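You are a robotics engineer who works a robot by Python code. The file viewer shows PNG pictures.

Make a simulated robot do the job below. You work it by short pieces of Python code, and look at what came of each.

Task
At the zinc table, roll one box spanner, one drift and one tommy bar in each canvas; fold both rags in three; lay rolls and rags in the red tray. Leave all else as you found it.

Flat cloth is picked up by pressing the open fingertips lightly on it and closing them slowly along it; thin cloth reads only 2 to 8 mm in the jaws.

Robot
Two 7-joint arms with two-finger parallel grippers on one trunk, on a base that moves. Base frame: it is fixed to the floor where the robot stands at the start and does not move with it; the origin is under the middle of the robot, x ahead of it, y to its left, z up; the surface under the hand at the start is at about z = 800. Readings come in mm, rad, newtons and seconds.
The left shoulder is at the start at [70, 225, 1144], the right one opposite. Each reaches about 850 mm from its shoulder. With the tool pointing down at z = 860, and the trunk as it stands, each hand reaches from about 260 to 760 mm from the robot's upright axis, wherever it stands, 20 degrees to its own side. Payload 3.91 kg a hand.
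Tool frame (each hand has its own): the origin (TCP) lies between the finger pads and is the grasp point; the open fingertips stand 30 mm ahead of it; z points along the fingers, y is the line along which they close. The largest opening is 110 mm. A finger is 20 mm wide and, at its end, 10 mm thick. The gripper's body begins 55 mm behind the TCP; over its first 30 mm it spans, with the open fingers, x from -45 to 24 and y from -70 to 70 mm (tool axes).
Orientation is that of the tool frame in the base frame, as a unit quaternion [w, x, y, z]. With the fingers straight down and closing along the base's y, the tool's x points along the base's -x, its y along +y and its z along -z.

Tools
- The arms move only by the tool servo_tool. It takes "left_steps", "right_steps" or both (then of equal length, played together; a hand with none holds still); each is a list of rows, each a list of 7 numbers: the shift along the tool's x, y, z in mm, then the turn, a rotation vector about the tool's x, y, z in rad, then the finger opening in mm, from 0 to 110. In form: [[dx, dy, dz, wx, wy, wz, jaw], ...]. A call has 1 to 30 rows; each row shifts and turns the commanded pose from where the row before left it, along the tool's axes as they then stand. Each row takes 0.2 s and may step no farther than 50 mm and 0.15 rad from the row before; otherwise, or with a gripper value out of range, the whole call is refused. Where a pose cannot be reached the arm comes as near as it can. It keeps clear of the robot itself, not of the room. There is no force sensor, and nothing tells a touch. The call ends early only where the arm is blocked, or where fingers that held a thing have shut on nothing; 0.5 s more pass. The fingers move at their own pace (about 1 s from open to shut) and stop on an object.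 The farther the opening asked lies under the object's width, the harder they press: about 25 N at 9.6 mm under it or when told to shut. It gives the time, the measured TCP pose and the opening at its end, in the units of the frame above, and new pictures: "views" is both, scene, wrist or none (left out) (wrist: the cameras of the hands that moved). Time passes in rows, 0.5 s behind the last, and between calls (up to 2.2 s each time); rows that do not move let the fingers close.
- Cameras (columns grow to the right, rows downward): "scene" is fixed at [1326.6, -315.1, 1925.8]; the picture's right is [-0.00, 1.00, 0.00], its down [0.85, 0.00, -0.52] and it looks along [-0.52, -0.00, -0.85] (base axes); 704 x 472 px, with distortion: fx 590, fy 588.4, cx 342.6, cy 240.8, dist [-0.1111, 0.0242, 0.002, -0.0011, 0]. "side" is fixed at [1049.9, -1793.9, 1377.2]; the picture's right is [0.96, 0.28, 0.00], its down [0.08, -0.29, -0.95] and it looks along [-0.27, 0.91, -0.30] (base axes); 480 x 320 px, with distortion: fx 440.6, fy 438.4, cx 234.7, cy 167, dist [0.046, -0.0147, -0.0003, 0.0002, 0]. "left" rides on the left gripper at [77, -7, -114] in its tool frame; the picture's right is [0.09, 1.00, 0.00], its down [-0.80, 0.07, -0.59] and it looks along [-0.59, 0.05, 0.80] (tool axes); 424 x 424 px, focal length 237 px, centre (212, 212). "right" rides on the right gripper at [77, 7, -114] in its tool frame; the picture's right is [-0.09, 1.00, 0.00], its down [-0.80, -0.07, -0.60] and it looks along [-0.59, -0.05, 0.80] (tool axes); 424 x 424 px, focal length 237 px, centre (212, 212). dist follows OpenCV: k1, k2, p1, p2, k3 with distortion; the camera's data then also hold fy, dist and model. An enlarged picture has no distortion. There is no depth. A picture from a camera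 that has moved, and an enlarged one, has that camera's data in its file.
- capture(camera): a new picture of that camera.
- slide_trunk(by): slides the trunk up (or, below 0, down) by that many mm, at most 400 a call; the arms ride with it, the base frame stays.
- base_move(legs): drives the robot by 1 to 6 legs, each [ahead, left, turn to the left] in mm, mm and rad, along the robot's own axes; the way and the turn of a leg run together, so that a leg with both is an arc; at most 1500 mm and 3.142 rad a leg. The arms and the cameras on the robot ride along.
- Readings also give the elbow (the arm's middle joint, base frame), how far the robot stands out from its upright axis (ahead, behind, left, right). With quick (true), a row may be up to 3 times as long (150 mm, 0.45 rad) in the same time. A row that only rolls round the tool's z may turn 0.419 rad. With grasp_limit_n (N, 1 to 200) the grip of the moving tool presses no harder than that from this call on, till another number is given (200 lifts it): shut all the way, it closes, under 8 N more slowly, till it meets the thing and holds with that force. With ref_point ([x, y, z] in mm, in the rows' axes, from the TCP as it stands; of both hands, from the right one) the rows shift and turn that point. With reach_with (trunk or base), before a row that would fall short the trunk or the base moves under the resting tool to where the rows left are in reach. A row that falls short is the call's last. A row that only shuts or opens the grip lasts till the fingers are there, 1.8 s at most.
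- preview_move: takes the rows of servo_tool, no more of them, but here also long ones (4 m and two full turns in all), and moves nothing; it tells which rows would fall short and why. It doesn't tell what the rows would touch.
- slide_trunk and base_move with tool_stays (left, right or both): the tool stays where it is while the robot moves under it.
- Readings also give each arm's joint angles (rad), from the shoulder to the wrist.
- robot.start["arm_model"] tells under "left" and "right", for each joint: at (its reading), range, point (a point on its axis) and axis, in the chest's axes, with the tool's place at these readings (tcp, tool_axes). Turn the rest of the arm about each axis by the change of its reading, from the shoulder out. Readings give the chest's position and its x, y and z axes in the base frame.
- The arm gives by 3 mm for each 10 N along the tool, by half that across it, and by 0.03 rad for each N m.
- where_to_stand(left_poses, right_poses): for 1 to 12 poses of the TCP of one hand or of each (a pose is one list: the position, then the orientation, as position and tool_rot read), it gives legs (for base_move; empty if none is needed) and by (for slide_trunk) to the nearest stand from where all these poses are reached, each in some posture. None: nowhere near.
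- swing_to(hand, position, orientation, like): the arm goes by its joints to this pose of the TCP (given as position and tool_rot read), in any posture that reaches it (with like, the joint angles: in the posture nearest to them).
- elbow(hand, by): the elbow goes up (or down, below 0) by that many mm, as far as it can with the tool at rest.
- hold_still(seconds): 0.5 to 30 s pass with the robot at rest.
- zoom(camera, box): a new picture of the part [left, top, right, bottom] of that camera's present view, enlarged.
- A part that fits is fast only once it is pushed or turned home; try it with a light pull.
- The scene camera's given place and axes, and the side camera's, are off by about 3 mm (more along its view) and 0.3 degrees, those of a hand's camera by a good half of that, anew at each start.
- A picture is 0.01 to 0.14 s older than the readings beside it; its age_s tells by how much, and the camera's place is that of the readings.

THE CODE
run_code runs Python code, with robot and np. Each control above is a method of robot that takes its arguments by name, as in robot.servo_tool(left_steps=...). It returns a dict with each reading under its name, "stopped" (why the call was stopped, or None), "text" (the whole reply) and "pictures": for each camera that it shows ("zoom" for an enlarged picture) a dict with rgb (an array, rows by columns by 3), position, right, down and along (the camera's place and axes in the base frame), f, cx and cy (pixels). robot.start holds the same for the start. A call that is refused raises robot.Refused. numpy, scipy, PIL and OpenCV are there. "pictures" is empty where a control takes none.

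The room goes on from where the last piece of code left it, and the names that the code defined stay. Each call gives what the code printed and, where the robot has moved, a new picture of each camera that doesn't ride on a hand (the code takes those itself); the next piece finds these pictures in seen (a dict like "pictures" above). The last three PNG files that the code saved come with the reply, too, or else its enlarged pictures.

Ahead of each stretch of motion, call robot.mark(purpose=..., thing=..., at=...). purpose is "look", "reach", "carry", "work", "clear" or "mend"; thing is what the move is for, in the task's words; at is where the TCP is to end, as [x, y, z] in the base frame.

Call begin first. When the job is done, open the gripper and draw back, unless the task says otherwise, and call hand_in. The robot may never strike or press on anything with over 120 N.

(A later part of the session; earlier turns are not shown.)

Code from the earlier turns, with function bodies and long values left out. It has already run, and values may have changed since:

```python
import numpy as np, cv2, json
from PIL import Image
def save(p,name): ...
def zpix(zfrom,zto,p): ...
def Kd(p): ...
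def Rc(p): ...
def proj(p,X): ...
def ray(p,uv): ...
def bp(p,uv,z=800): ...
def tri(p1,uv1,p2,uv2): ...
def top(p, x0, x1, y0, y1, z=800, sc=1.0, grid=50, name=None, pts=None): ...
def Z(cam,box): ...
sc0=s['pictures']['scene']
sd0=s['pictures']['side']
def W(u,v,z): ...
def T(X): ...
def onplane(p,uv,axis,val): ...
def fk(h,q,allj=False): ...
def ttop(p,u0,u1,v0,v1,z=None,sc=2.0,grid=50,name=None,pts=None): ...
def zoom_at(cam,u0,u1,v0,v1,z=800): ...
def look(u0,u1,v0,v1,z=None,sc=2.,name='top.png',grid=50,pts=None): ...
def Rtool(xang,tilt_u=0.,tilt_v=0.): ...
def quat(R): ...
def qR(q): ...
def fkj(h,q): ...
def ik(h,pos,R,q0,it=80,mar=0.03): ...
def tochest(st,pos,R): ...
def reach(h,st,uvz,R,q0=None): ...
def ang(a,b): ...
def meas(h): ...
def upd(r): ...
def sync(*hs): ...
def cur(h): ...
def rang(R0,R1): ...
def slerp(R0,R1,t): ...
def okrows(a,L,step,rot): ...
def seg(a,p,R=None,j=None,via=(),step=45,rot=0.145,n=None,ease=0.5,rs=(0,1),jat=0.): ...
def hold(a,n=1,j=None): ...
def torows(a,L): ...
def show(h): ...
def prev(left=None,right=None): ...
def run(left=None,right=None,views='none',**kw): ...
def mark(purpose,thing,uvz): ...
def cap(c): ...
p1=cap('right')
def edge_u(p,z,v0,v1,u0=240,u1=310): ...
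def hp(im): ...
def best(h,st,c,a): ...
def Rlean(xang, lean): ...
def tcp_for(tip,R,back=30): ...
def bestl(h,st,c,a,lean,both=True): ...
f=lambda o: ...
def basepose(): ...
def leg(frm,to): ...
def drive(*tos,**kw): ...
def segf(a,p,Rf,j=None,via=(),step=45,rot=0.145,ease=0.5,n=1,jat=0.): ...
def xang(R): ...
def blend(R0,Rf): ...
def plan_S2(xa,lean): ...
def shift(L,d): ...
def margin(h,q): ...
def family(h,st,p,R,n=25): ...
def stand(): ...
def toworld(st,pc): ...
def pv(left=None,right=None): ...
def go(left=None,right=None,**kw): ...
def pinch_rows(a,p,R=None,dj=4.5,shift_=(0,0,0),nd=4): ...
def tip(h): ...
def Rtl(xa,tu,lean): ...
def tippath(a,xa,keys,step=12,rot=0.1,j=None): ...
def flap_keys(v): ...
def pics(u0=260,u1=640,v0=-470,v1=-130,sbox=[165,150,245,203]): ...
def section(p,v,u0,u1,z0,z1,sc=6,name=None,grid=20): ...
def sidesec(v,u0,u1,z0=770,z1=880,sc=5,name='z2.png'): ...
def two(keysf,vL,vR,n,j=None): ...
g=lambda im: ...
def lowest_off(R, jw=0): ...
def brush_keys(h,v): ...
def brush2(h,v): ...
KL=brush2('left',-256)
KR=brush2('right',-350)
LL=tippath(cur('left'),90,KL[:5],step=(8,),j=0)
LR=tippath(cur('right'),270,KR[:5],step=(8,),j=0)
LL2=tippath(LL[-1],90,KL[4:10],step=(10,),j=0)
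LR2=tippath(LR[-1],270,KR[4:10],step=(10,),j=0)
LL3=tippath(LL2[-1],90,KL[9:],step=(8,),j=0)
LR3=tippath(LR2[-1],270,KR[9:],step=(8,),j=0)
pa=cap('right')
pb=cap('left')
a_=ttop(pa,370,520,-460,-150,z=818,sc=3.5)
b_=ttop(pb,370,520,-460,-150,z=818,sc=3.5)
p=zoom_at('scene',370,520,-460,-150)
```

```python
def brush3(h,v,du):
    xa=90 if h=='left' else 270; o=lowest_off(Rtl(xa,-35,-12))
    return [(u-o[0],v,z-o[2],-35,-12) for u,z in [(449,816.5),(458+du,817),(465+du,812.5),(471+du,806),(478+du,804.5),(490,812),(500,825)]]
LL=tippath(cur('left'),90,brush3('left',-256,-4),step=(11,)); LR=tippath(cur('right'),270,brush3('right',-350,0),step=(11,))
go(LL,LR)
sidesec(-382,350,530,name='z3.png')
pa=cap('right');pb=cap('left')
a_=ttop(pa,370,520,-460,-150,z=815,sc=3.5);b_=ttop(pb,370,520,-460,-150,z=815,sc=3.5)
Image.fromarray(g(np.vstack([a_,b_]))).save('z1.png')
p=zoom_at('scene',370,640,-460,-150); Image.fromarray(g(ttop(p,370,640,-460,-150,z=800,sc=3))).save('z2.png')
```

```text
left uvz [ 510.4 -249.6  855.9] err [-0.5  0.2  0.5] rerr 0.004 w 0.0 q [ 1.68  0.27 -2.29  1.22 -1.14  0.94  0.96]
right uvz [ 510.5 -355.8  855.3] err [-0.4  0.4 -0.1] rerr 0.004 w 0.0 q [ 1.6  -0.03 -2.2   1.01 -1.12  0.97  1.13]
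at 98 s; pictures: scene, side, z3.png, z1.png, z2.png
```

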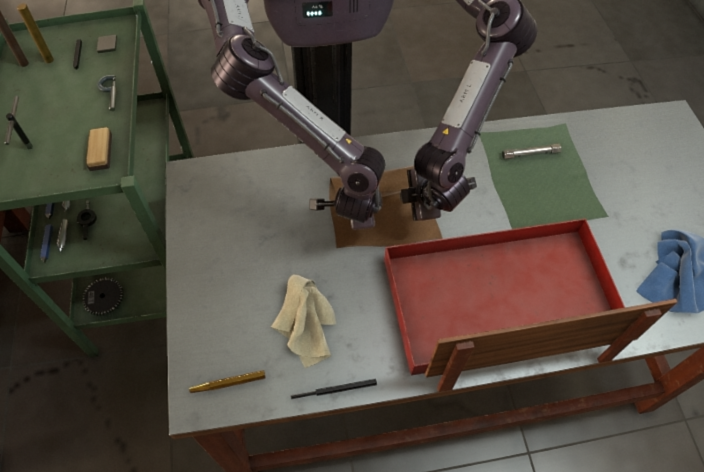

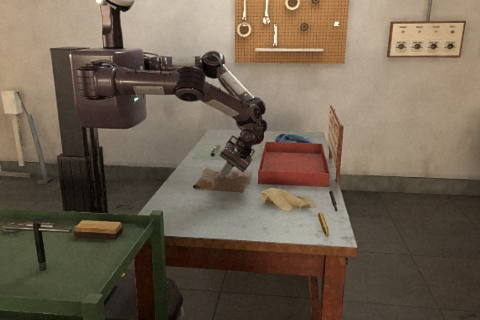

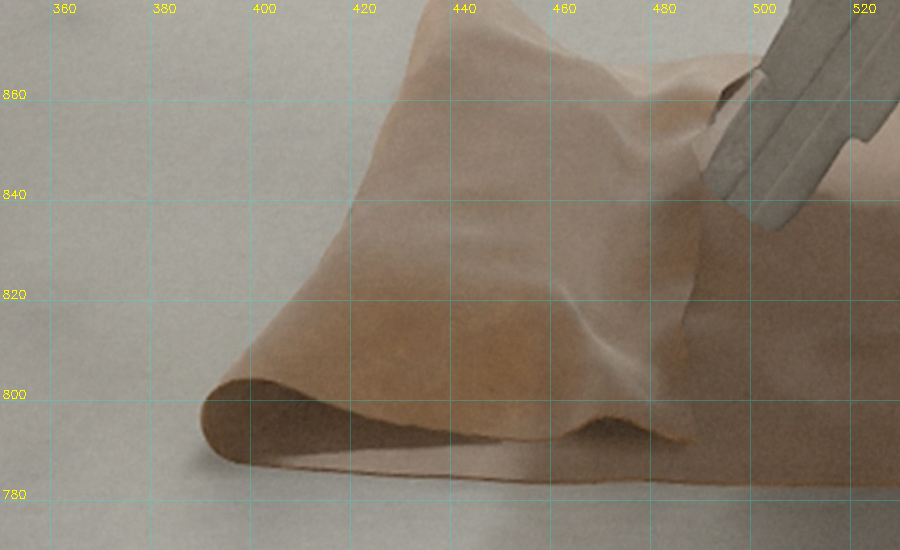

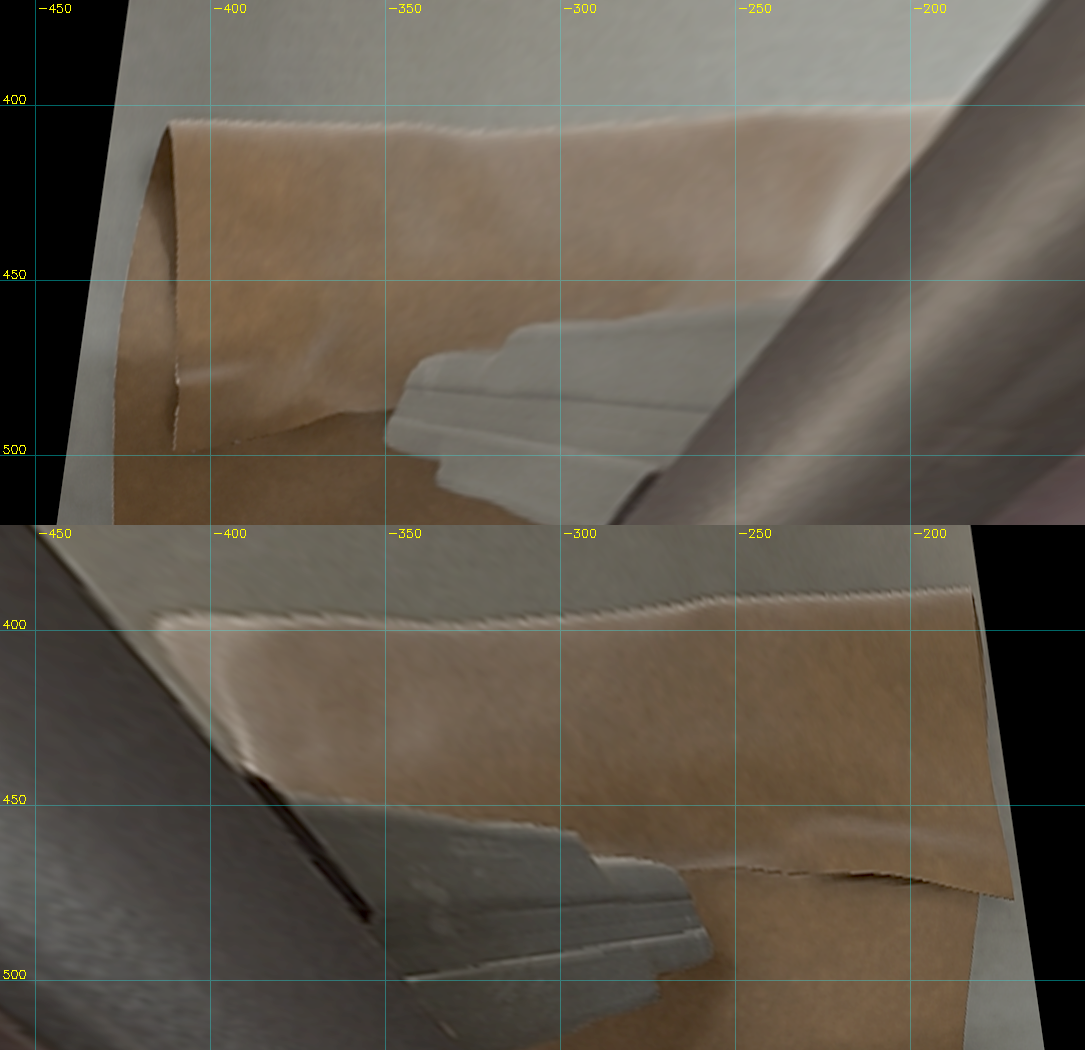

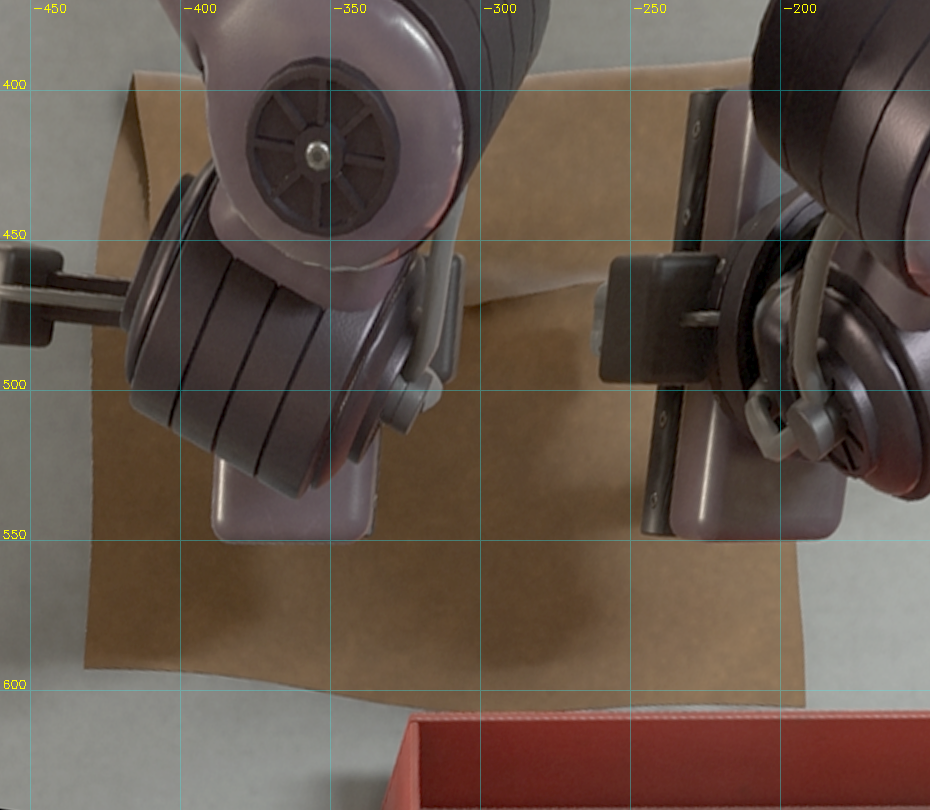

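```python
sync(); aL=cur('left'); aR=cur('right')
hR=np.array([571,-377,856.]); hL=np.array([582,-226,856.])
LL=seg(aL,hL,Rtool(90),28,via=[(560,-232,885)],n=6); LR=seg(aR,hR,Rtool(270),28,via=[(555,-372,885)],n=6)
mark('reach','brown canvas',(576,-301,830))
go(LL,LR)
pa=cap('right');pb=cap('left')
a_=ttop(pa,500,650,-460,-150,z=801,sc=3.5);b_=ttop(pb,500,650,-460,-150,z=801,sc=3.5)
Image.fromarray(g(np.vstack([a_,b_]))).save('z1.png')
p=zoom_at('scene',370,640,-460,-150); Image.fromarray(g(ttop(p,370,640,-460,-150,z=797,sc=3))).save('z2.png')
```

```text
left uvz [ 581.9 -226.3  855.9] err [-0.1 -0.3 -0.1] rerr 0.004 w 27.9 q [ 1.78  0.4  -2.22  1.49 -1.02  0.23  1.09]
right uvz [ 569.9 -377.1  856.7] err [-1.1 -0.1  0.7] rerr 0.006 w 27.9 q [ 1.75  0.05 -2.18  1.34 -1.02  0.3   1.33]
at 100 s; pictures: scene, side, z1.png, z2.png
```

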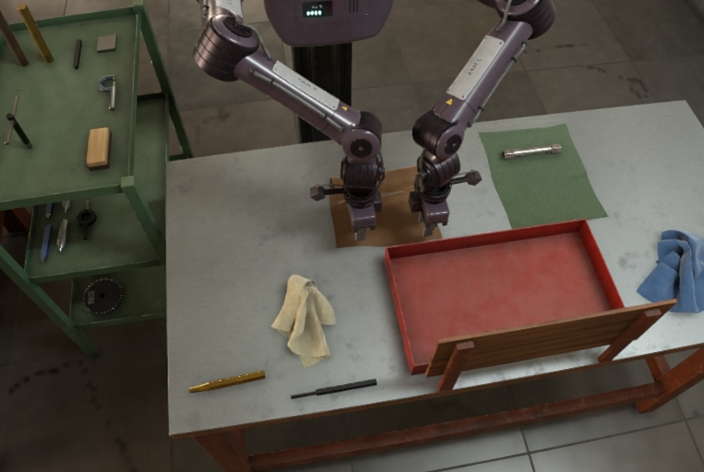

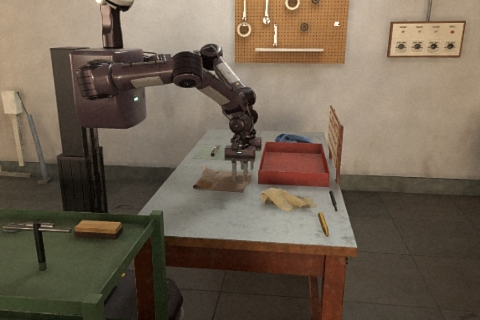

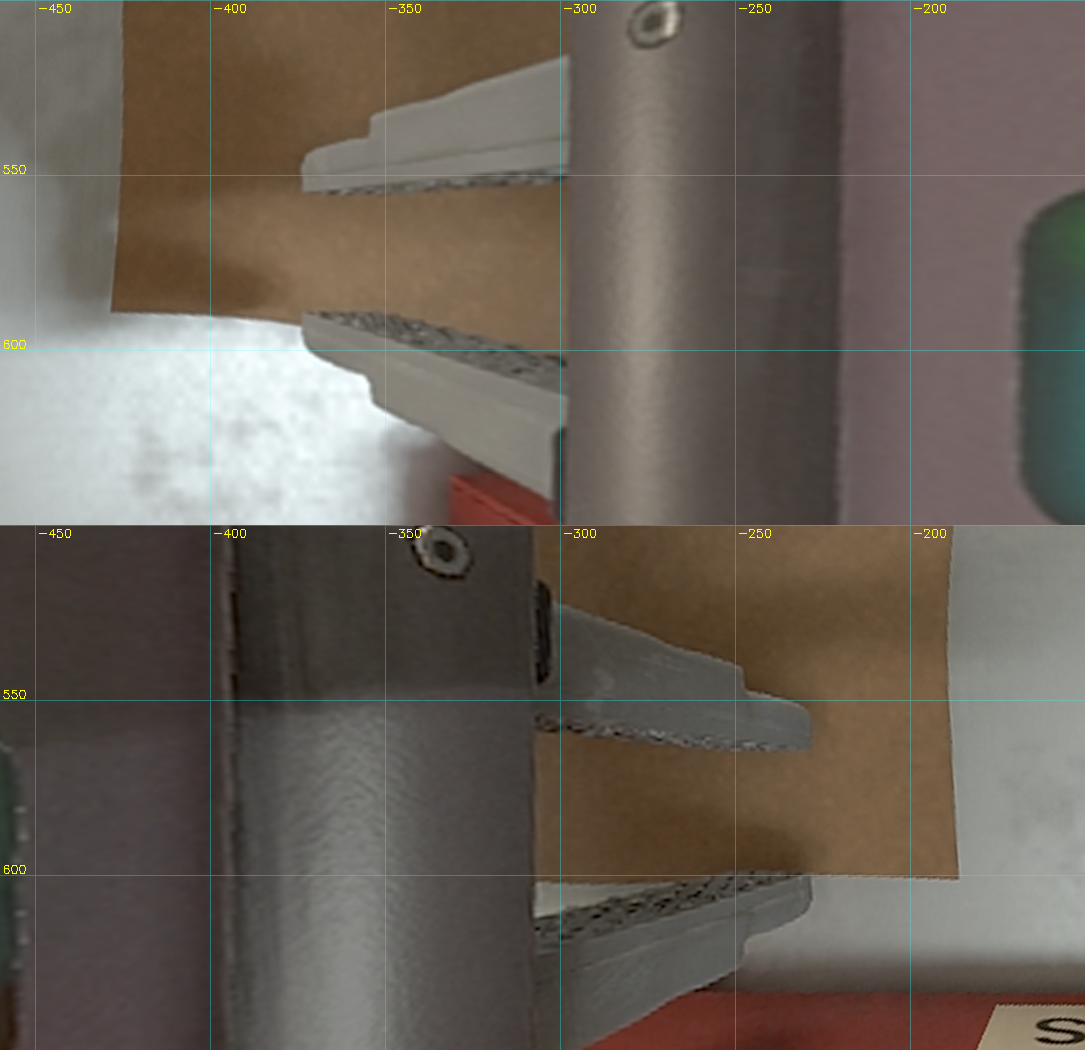

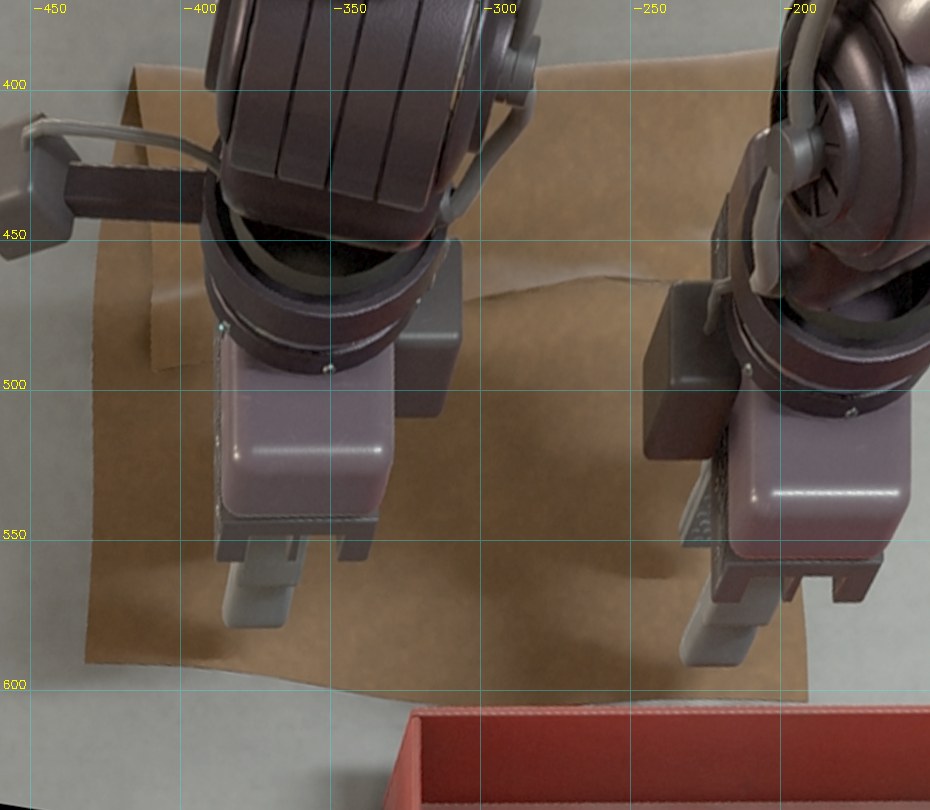

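```python
sync(); aL=cur('left'); aR=cur('right')
LL=pinch_rows(aL,(582,-226,829.3),dj=4,shift_=(-10,0,0),nd=3); LR=pinch_rows(aR,(573,-377,829.3),dj=4,shift_=(-10,0,0),nd=3)
go(LL,LR)
pa=Z('right',[130,60,290,240]);pb=Z('left',[130,60,290,240])
Image.fromarray(g(np.hstack([pa['rgb'],pb['rgb']]))).save('z1.png')
sidesec(-382,380,620,name='z2.png',sc=4);
```

```text
left uvz [ 572.8 -226.2  830.9] err [ 0.8 -0.2  1.6] rerr 0.011 w 1.8 q [ 1.69  0.43 -2.16  1.49 -1.03  0.14  1.07]
right uvz [ 564.5 -377.5  831. ] err [ 1.5 -0.5  1.7] rerr 0.003 w 2.0 q [ 1.69  0.04 -2.2   1.32 -0.98  0.26  1.33]
at 102 s; pictures: scene, side, z1.png, z2.png
```

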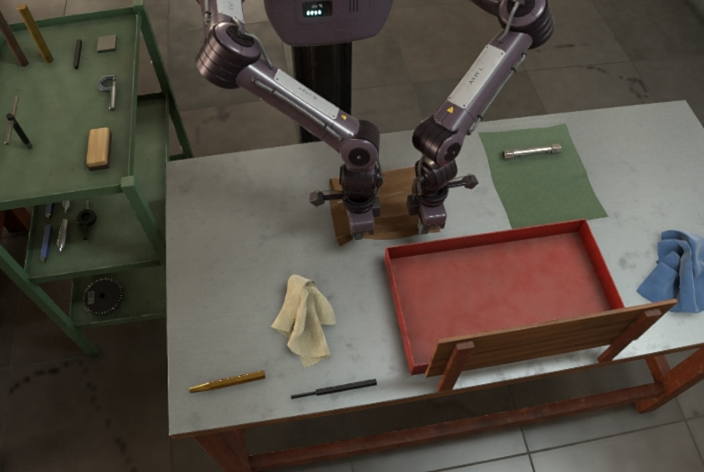

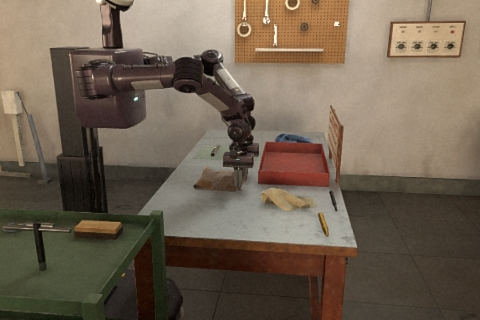

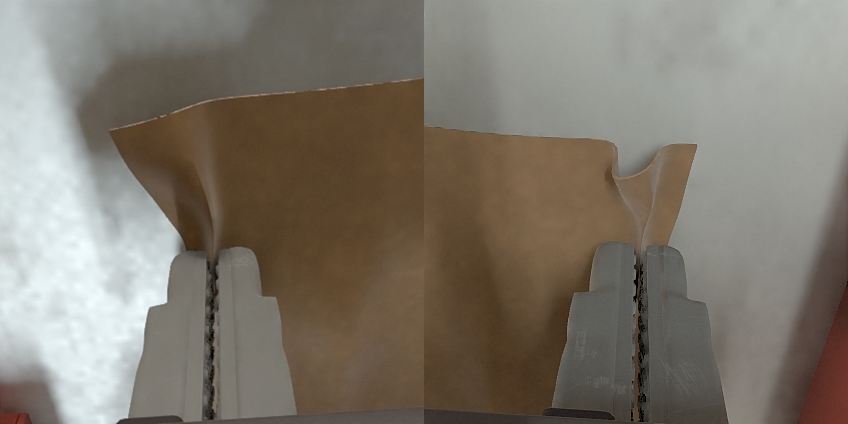

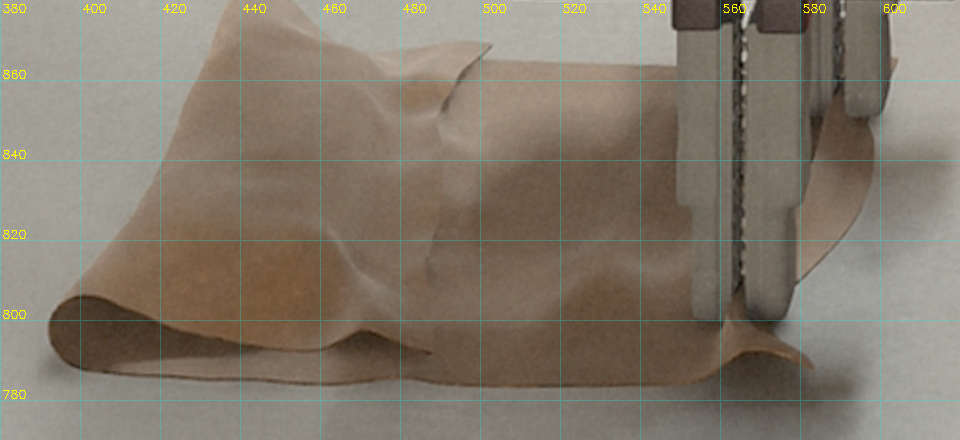

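```python
KR=[(563,-377,799.3,0),(556,-377,838,0),(530,-377,876,2),(485,-377,897,5),(435,-377,893,8),(398,-377,866,8),(385,-377,836,5),(385,-377,814,1),(386,-377,806,0)]
KL=[(572,-226,799.3,0),(564,-226,843,0),(532,-226,889,2),(478,-226,913,5),(420,-226,907,8),(376,-226,873,8),(361,-226,838,5),(362,-226,814,1),(365,-226,806,0)]
LL=tippath(cur('left'),90,KL,step=(20,)); LR=tippath(cur('right'),270,KR,step=(20,))
mark('work','brown canvas',(376,-301,832))
go(LL,LR)
pa=Z('right',[110,60,310,240]);pb=Z('left',[110,60,310,240])
Image.fromarray(g(np.hstack([pa['rgb'],pb['rgb']]))).save('z1.png')
sidesec(-382,330,510,name='z2.png')
p=zoom_at('scene',320,520,-460,-150); Image.fromarray(g(ttop(p,320,520,-460,-150,z=810,sc=3))).save('z3.png')
```

```text
left uvz [ 364.2 -226.1  836. ] err [-0.8 -0.1  0. ] rerr 0.009 w 1.8 q [ 1.7   0.66 -2.19  2.25 -1.07 -0.25  1.49]
right uvz [ 385.8 -378.   835.6] err [-0.2 -1.  -0.4] rerr 0.005 w 2.0 q [ 1.73  0.14 -2.13  1.97 -1.02 -0.06  1.77]
at 107 s; pictures: scene, side, z1.png, z2.png, z3.png
```

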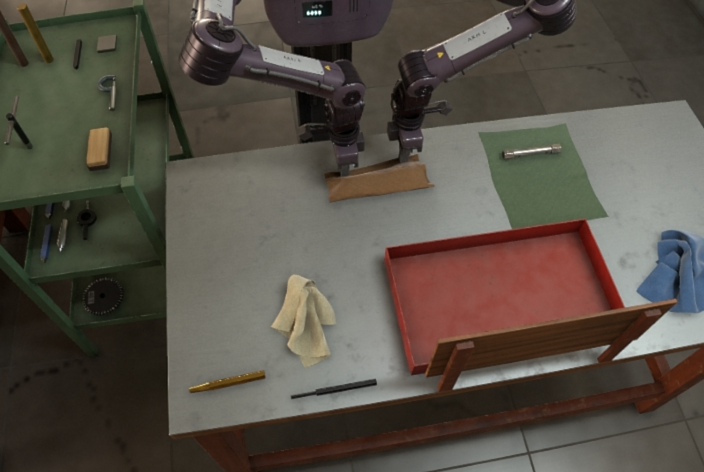

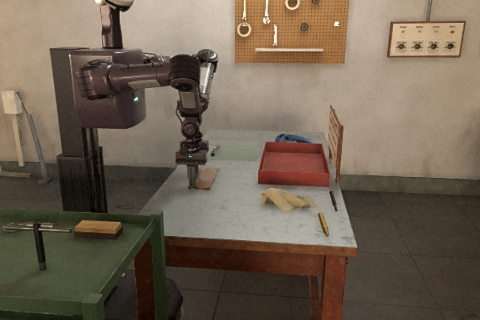

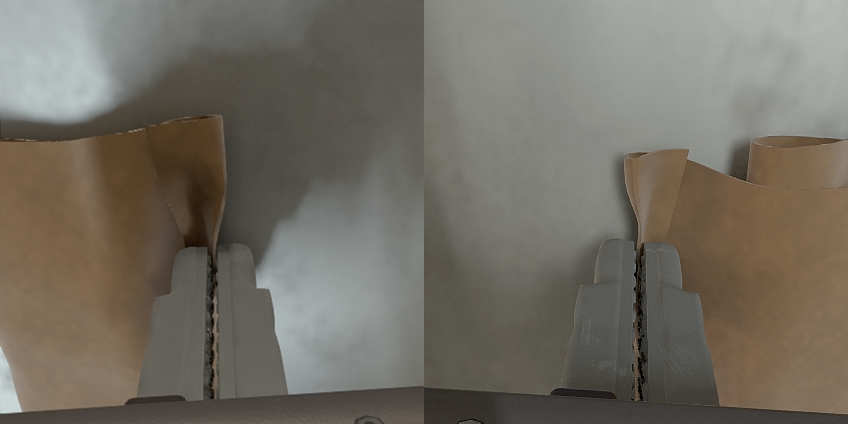

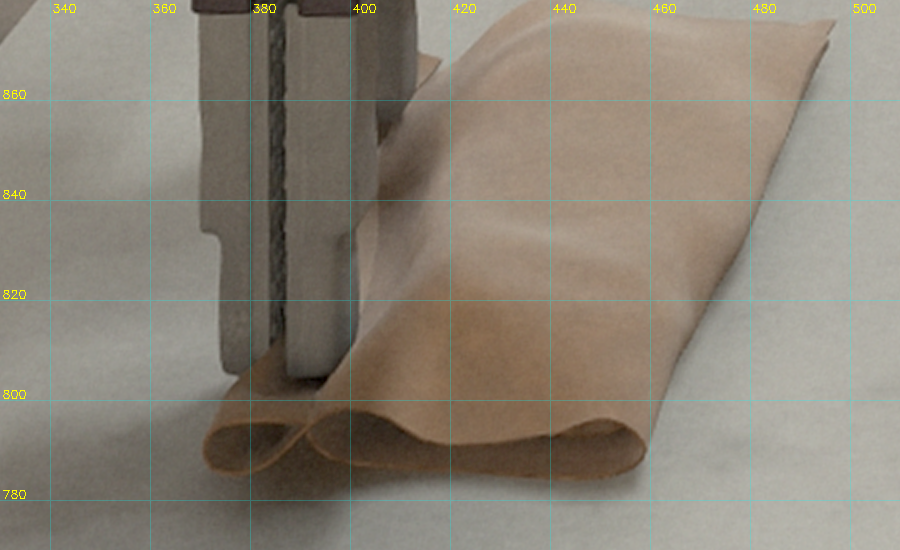

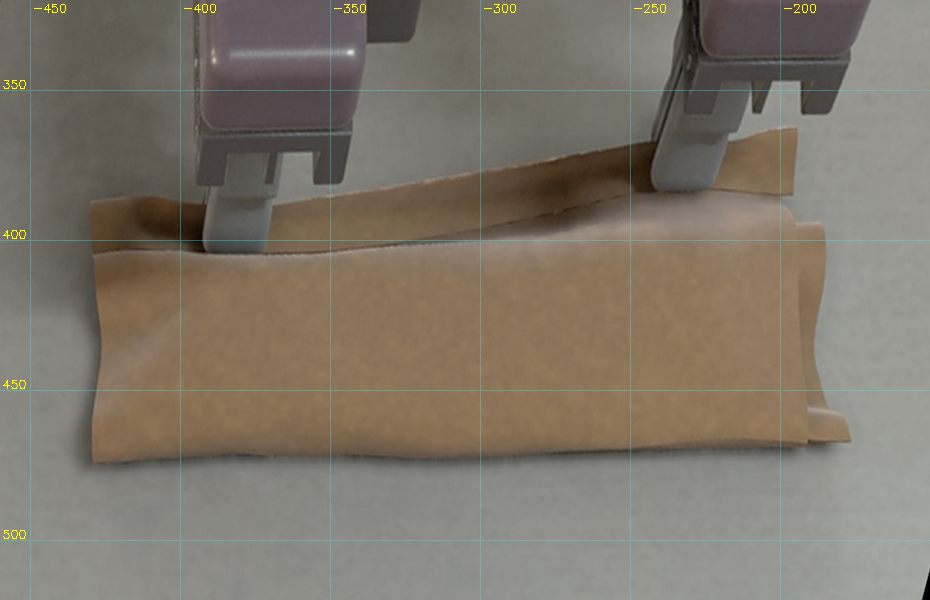

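```python
def wipe(a,d,z,dist=42,jw=18,n=8):
    d=np.array(d,float); p=a[0].copy(); p[2]=z
    L=[(a[0]*[1,1,0.5]+[0,0,z/2],a[1],a[2]),(p+0.3*d,a[1],jw),(p+1*d,a[1],jw),(p+5*d,a[1],jw),(p+8*d,a[1],jw)]
    L+=seg(L[-1],p+(8+dist)*d,n=n,ease=0.2)
    return L
sync(); LL=wipe(cur('left'),(-1,0,0),831.2); LR=wipe(cur('right'),(-1,0,0),831.2)
mark('clear','brown canvas',(325,-301,860))
LL+=seg(LL[-1],LL[-1][0]+[0,0,20],n=2); LR+=seg(LR[-1],LR[-1][0]+[0,0,20],n=2)
go(LL,LR)
sidesec(-382,310,490,name='z2.png')
p=zoom_at('scene',320,520,-460,-150); Image.fromarray(g(ttop(p,320,520,-460,-150,z=800,sc=3))).save('z3.png')
pa=cap('right');pb=cap('left')
a_=ttop(pa,320,490,-460,-150,z=805,sc=3.);b_=ttop(pb,320,490,-460,-150,z=805,sc=3.)
Image.fromarray(g(np.vstack([a_,b_]))).save('z1.png')
```

```text
left uvz [ 315.4 -226.8  850.9] err [ 1.2 -0.7 -0.3] rerr 0.003 w 17.8 q [ 1.66  0.69 -2.14  2.4  -1.15 -0.33  1.63]
right uvz [ 336.5 -377.4  850.7] err [ 0.7  0.6 -0.5] rerr 0.007 w 17.9 q [ 1.73  0.11 -2.08  2.11 -1.07 -0.1   1.93]
at 111 s; pictures: scene, side, z2.png, z3.png, z1.png
```

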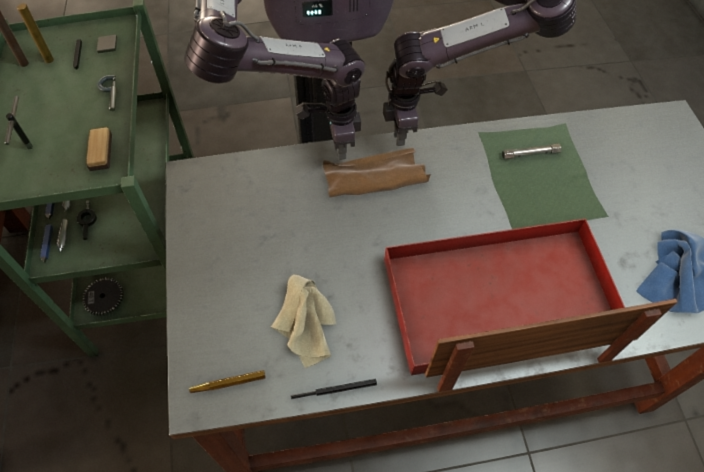

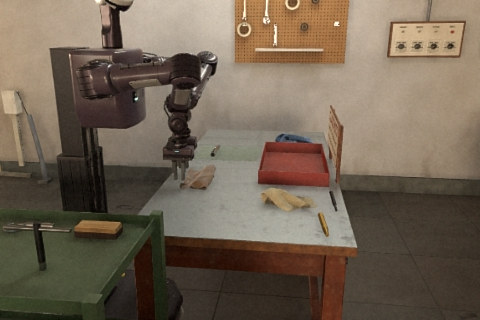

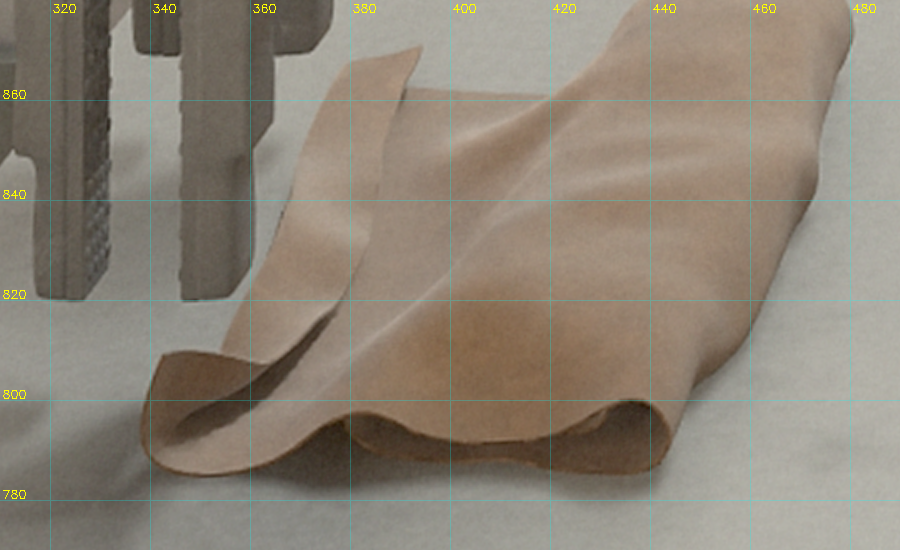

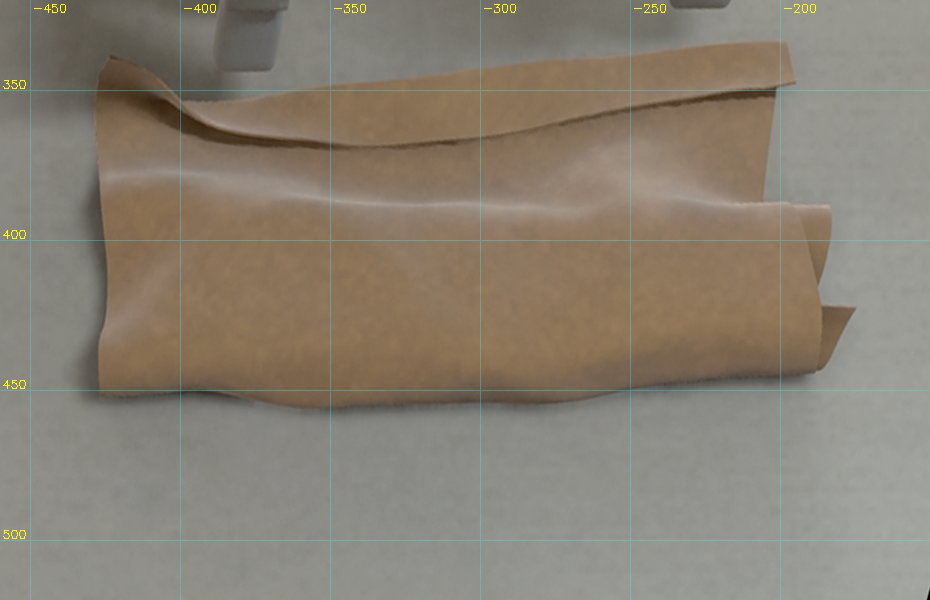

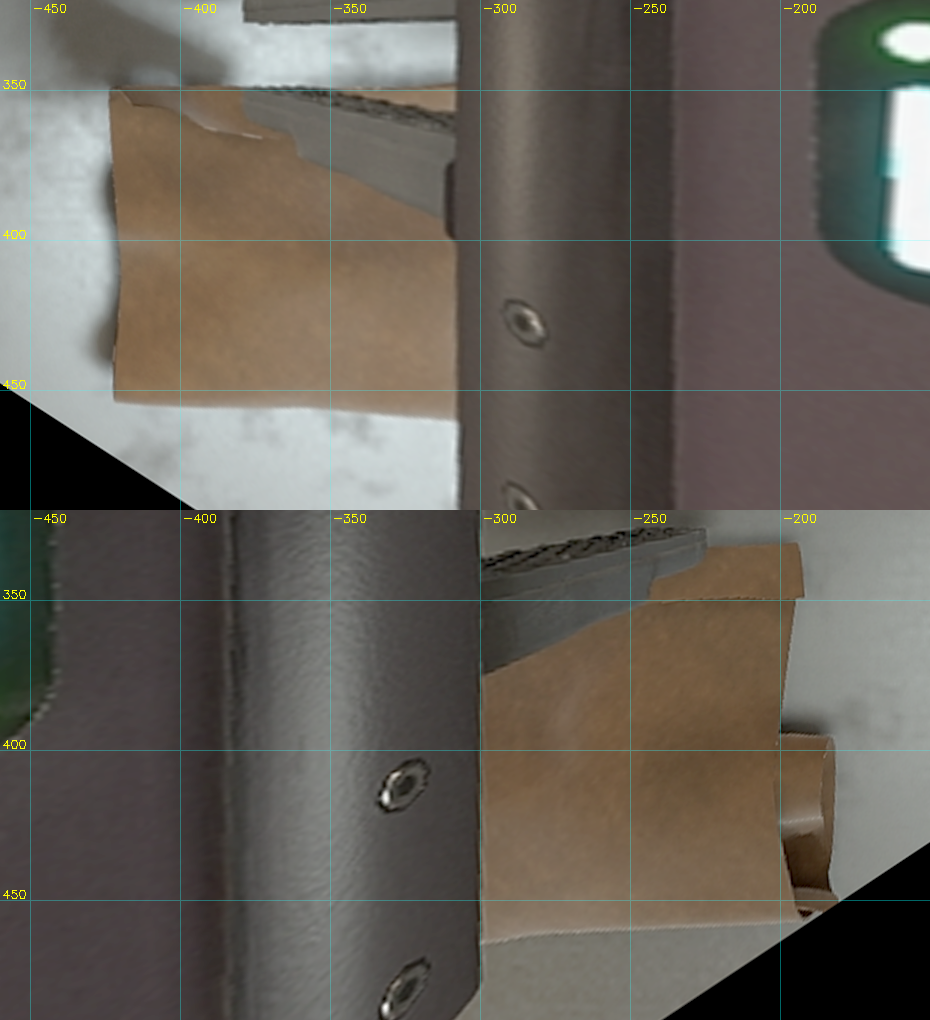

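```python
sync(); aL=cur('left'); aR=cur('right')
LL=seg(aL,(470,-110,930),j=36,via=[aL[0]+[10,40,70]],n=9)
LR=seg(aR,(425,-307,872),j=86,via=[aR[0]+[20,10,50],(425,-307,900)],n=9,jat=0.15)
mark('reach','brown roll',(425,-307,833))
go(LL,LR)
pa=cap('right'); save(pa,'z2.png')
Image.fromarray(g(ttop(pa,320,490,-460,-150,z=812,sc=3.))).save('z1.png')
```

```text
left uvz [ 471.3 -110.6  930. ] err [ 1.3 -0.6  0. ] rerr 0.007 w 35.8 q [ 1.95  1.01 -2.1   2.05 -1.3   0.08  1.  ]
right uvz [ 425.6 -307.   871.9] err [ 0.6  0.  -0.1] rerr 0.002 w 86.5 q [ 1.76 -0.04 -2.02  1.72 -1.1   0.12  1.75]
at 113 s; pictures: scene, side, z2.png, z1.png
```

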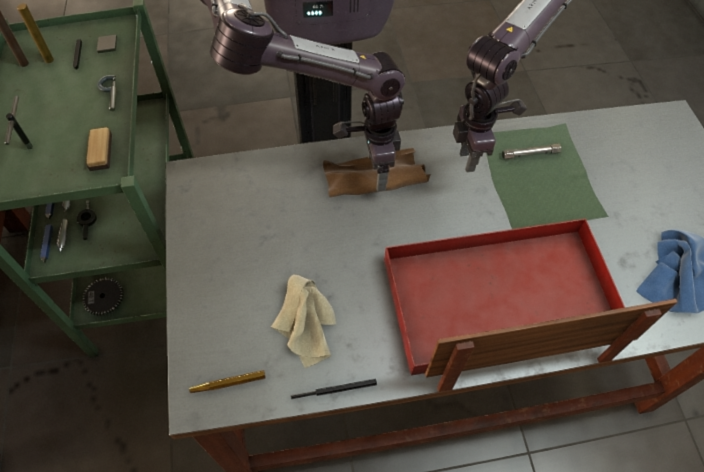

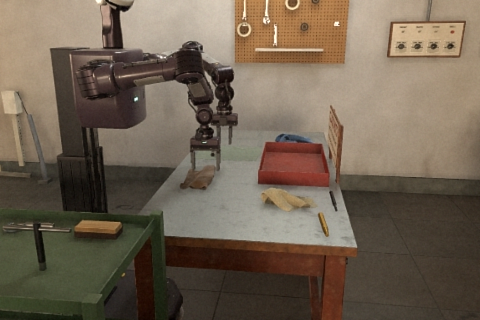

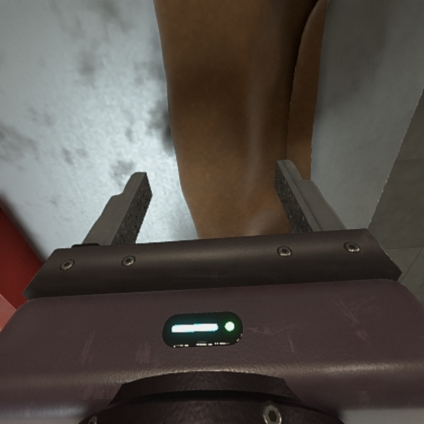

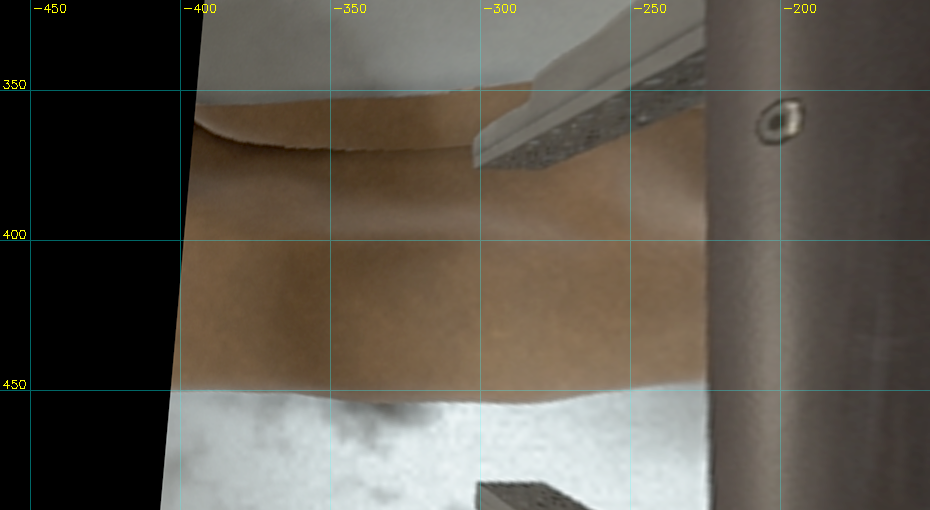

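```python
sync('right'); a=cur('right')
L=seg(a,(425,-307,833),step=14,ease=0.9)
for i,j in enumerate([78,70,63,57,51,45,39,33,27]): L.append((L[-1][0]+[0,0.15,-0.1],a[1],j))
L+=hold(L[-1],2)
go(right=L)
sidesec(-382,330,510,name='z2.png')
p=zoom_at('scene',320,520,-460,-150); Image.fromarray(g(ttop(p,320,520,-460,-150,z=805,sc=3))).save('z3.png')
pa=cap('right'); Image.fromarray(g(pa['rgb'])).save('z1.png')
```

```text
right uvz [ 425.  -305.3  832.7] err [0.  0.4 0.6] rerr 0.004 w 32.2 q [ 1.7  -0.08 -2.09  1.66 -1.04  0.08  1.73]
at 124 s; pictures: scene, side, z2.png, z3.png, z1.png
```

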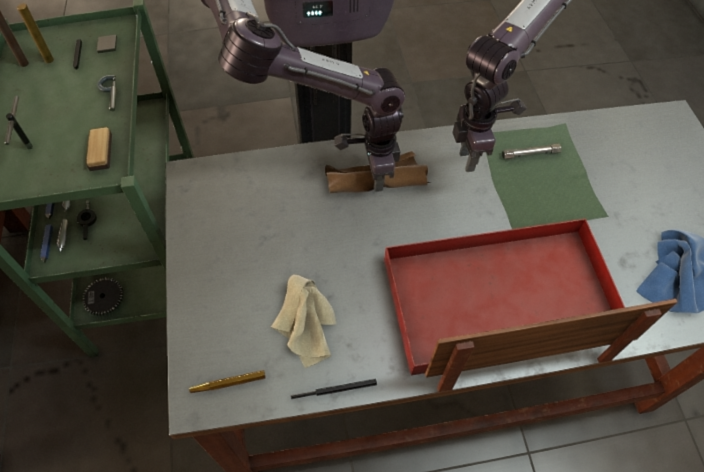

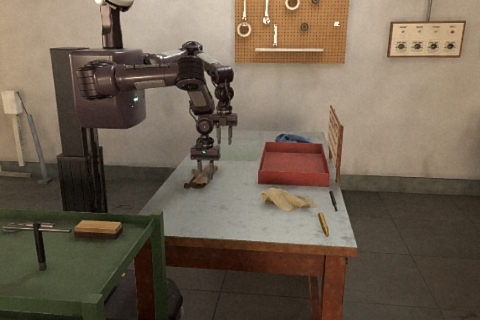

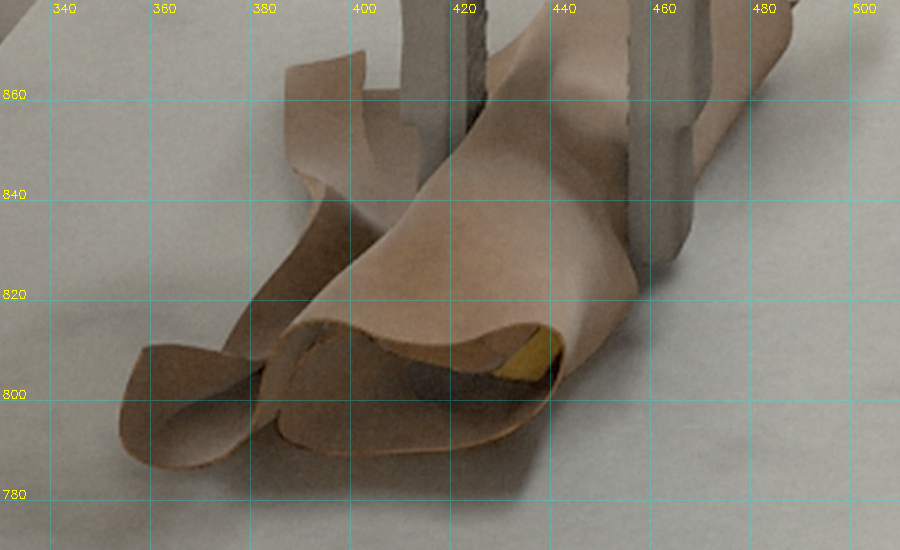

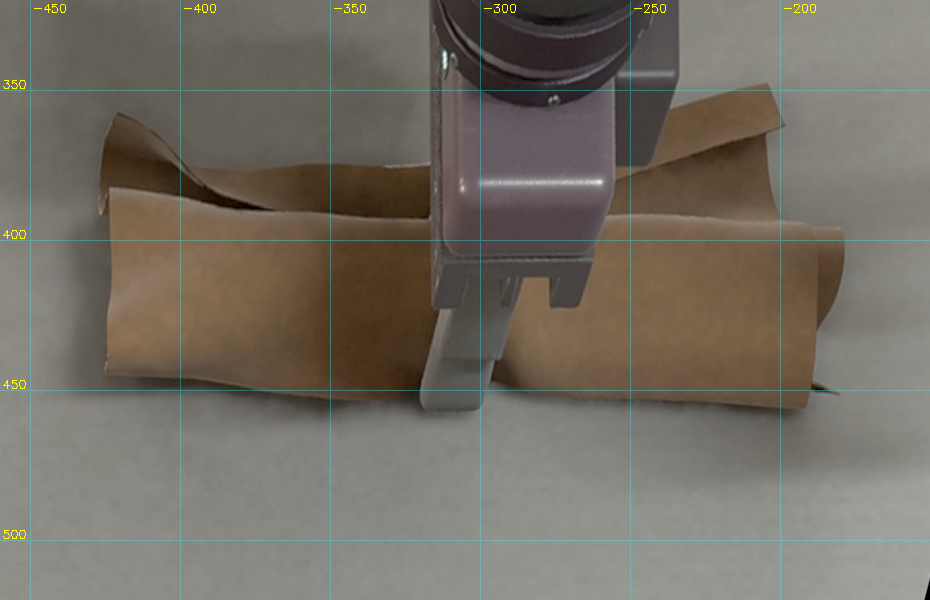

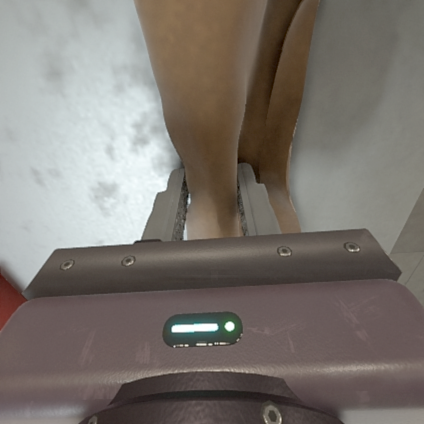

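```python
sync('right'); a=cur('right'); a=(a[0],a[1],0)
mark('work','brown roll',(400,-305,835))
L=hold(a,1)+seg(a,(462,-305,905),via=[(425,-305,870)],step=16,ease=0.9)
go(right=L,grasp_limit_n=15)
sidesec(-382,370,550,z0=780,z1=920,name='z2.png')
p=zoom_at('scene',320,520,-460,-150); save(p,'z3.png')
```

```text
STOP stopped in row 8 (right hand): the held thing left the tool; the commanded pose is now the measured one clock: 125.3
left_position: [482.7, -33.2, 929.6]
left_tool_rot: [0.001, 0.646, 0.763, 0.0]
left_width: 35.8
left_joint angles: [1.951, 1.012, -2.1, 2.049, -1.299, 0.08, 0.997]
left_elbow: [268.0, 146.0, 1271.0]
right_position: [496.8, -228.1, 897.1]
right_tool_rot: [0.0, 0.762, -0.647, 0.002]
right_width: 3.1
right_joint angles: [1.813, -0.028, -1.993, 1.658, -1.126, 0.199, 1.682]
right_elbow: [504.0, -493.0, 1279.0]
right joints allow a turn about the tool's z of: [1.396, -2.967]
trunk travel left (down, up): [-710.0, 230.0]
robot x, y, heading: [115.1, -357.3, 0.171]
stands out: [470.0, 260.0, 550.0, 280.0]
chest position: [118.5, -354.2, 1215.3]
chest axes: [[0.9864, 0.1644, -0.0041], [-0.1645, 0.9864, -0.0016], [0.0038, 0.0023, 1.0]]
stopped in row 8 (right hand): the held thing left the tool; the commanded pose is now the measured one
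right uvz [ 453.5 -305.2  897.1] err [-8.5 -0.2 -7.9] rerr 0.004 w 3.1 q [ 1.81 -0.03 -1.99  1.66 -1.13  0.2   1.68]
Traceback (most recent call last):
  File "code54", line 5, in <module>
    go(right=L,grasp_limit_n=15)
    ~~^^^^^^^^^^^^^^^^^^^^^^^^^^
  File "code30", line 12, in go
    return run(left,right,**kw)
  File "code10", line 63, in run
    sync(*D); raise RuntimeError('stopped')
              ^^^^^^^^^^^^^^^^^^^^^^^^^^^^^
RuntimeError: stopped
at 125 s; pictures: scene, side
```

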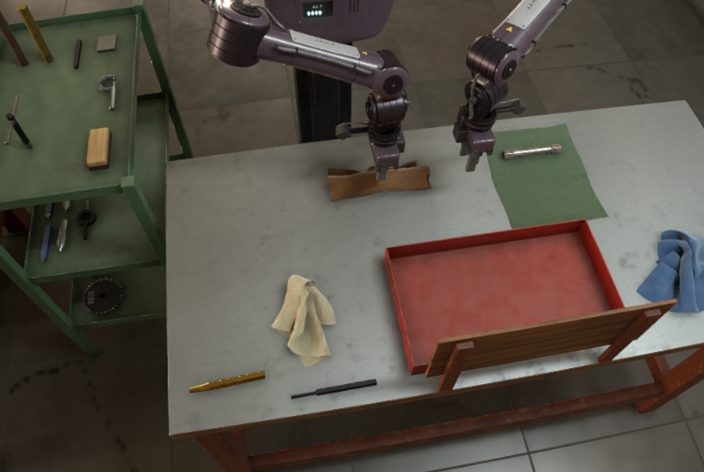

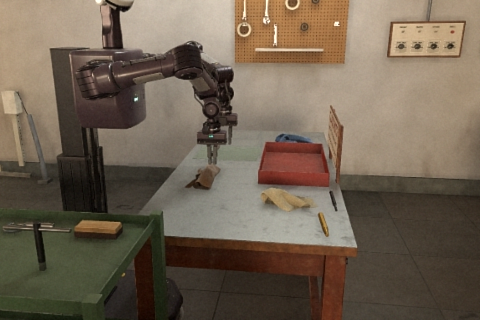

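```python
sidesec(-382,340,520,name='z2.png')
p=zoom_at('scene',320,520,-460,-150); Image.fromarray(g(ttop(p,320,520,-460,-150,z=805,sc=3))).save('z3.png')
pa=cap('right');pb=cap('left'); Image.fromarray(g(np.hstack([pa['rgb'],pb['rgb']]))).save('z1.png')
```

```text
at 125 s; pictures: z2.png, z3.png, z1.png
```

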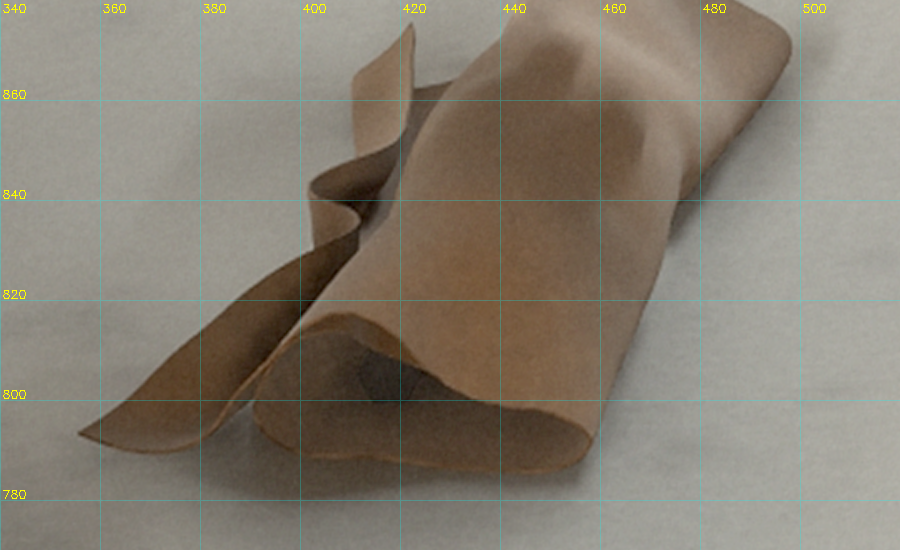

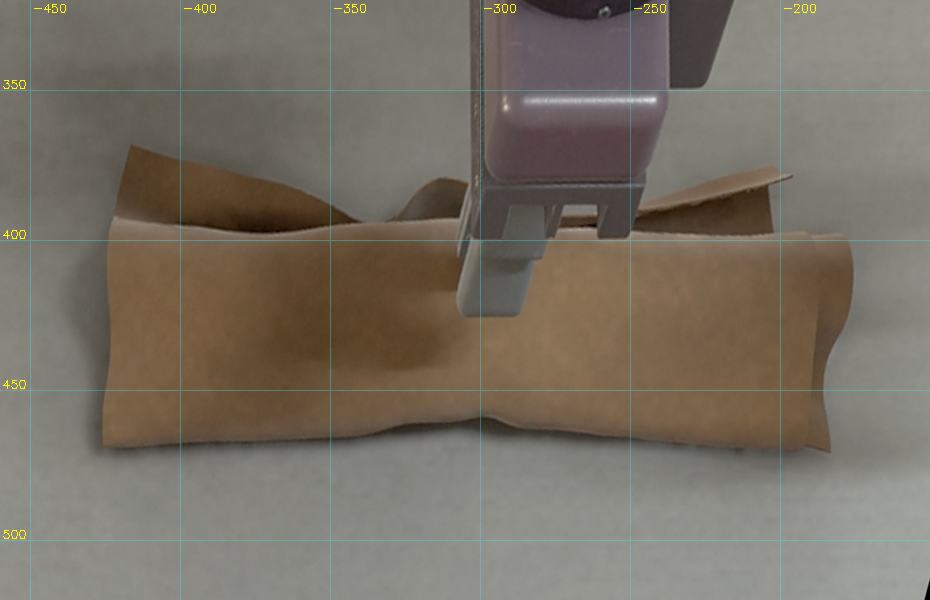

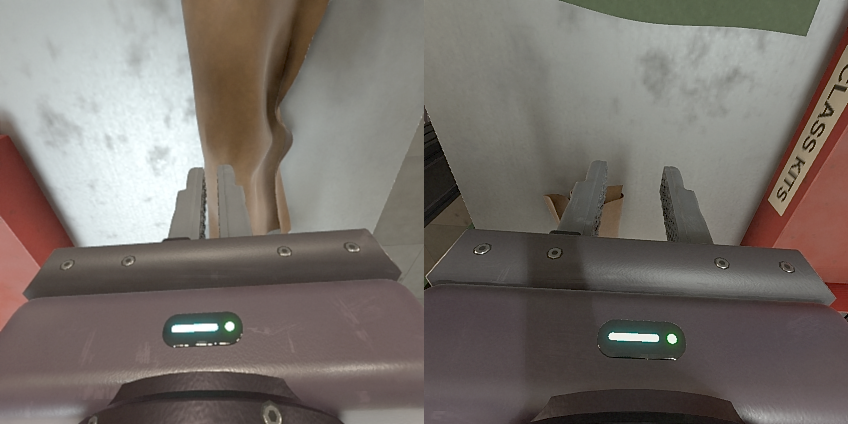

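```python
Image.fromarray(g(ttop(p1,-350,400,-500,350,z=270,sc=1,grid=50))).save('z1.png')
z=Z('side',[95,215,215,320]); save(z,'z2.png')
def onv(p,uv,v):
    r=T(ray(p,uv)); o=T(p['position']); t=(v-o[1])/r[:,1]; return o+r*t[:,None]
print(onv(sd0,[[323,280],[345,280],[136,270],[153,280]],-785).round())
print(T(bp(sc0,[[196,437],[243,431],[243,462]],680)).round())
pz=zoom_at('scene',800,1000,-850,-600,z=500); save(pz,'z3.png')
```

```text
[[ 862. -785.  673.]
 [ 924. -785.  678.]
 [ 297. -785.  665.]
 [ 349. -785.  633.]]
[[ 930. -782.  680.]
 [ 932. -683.  680.]
 [ 995. -688.  680.]]
at 125 s; pictures: z1.png, z2.png, z3.png
```

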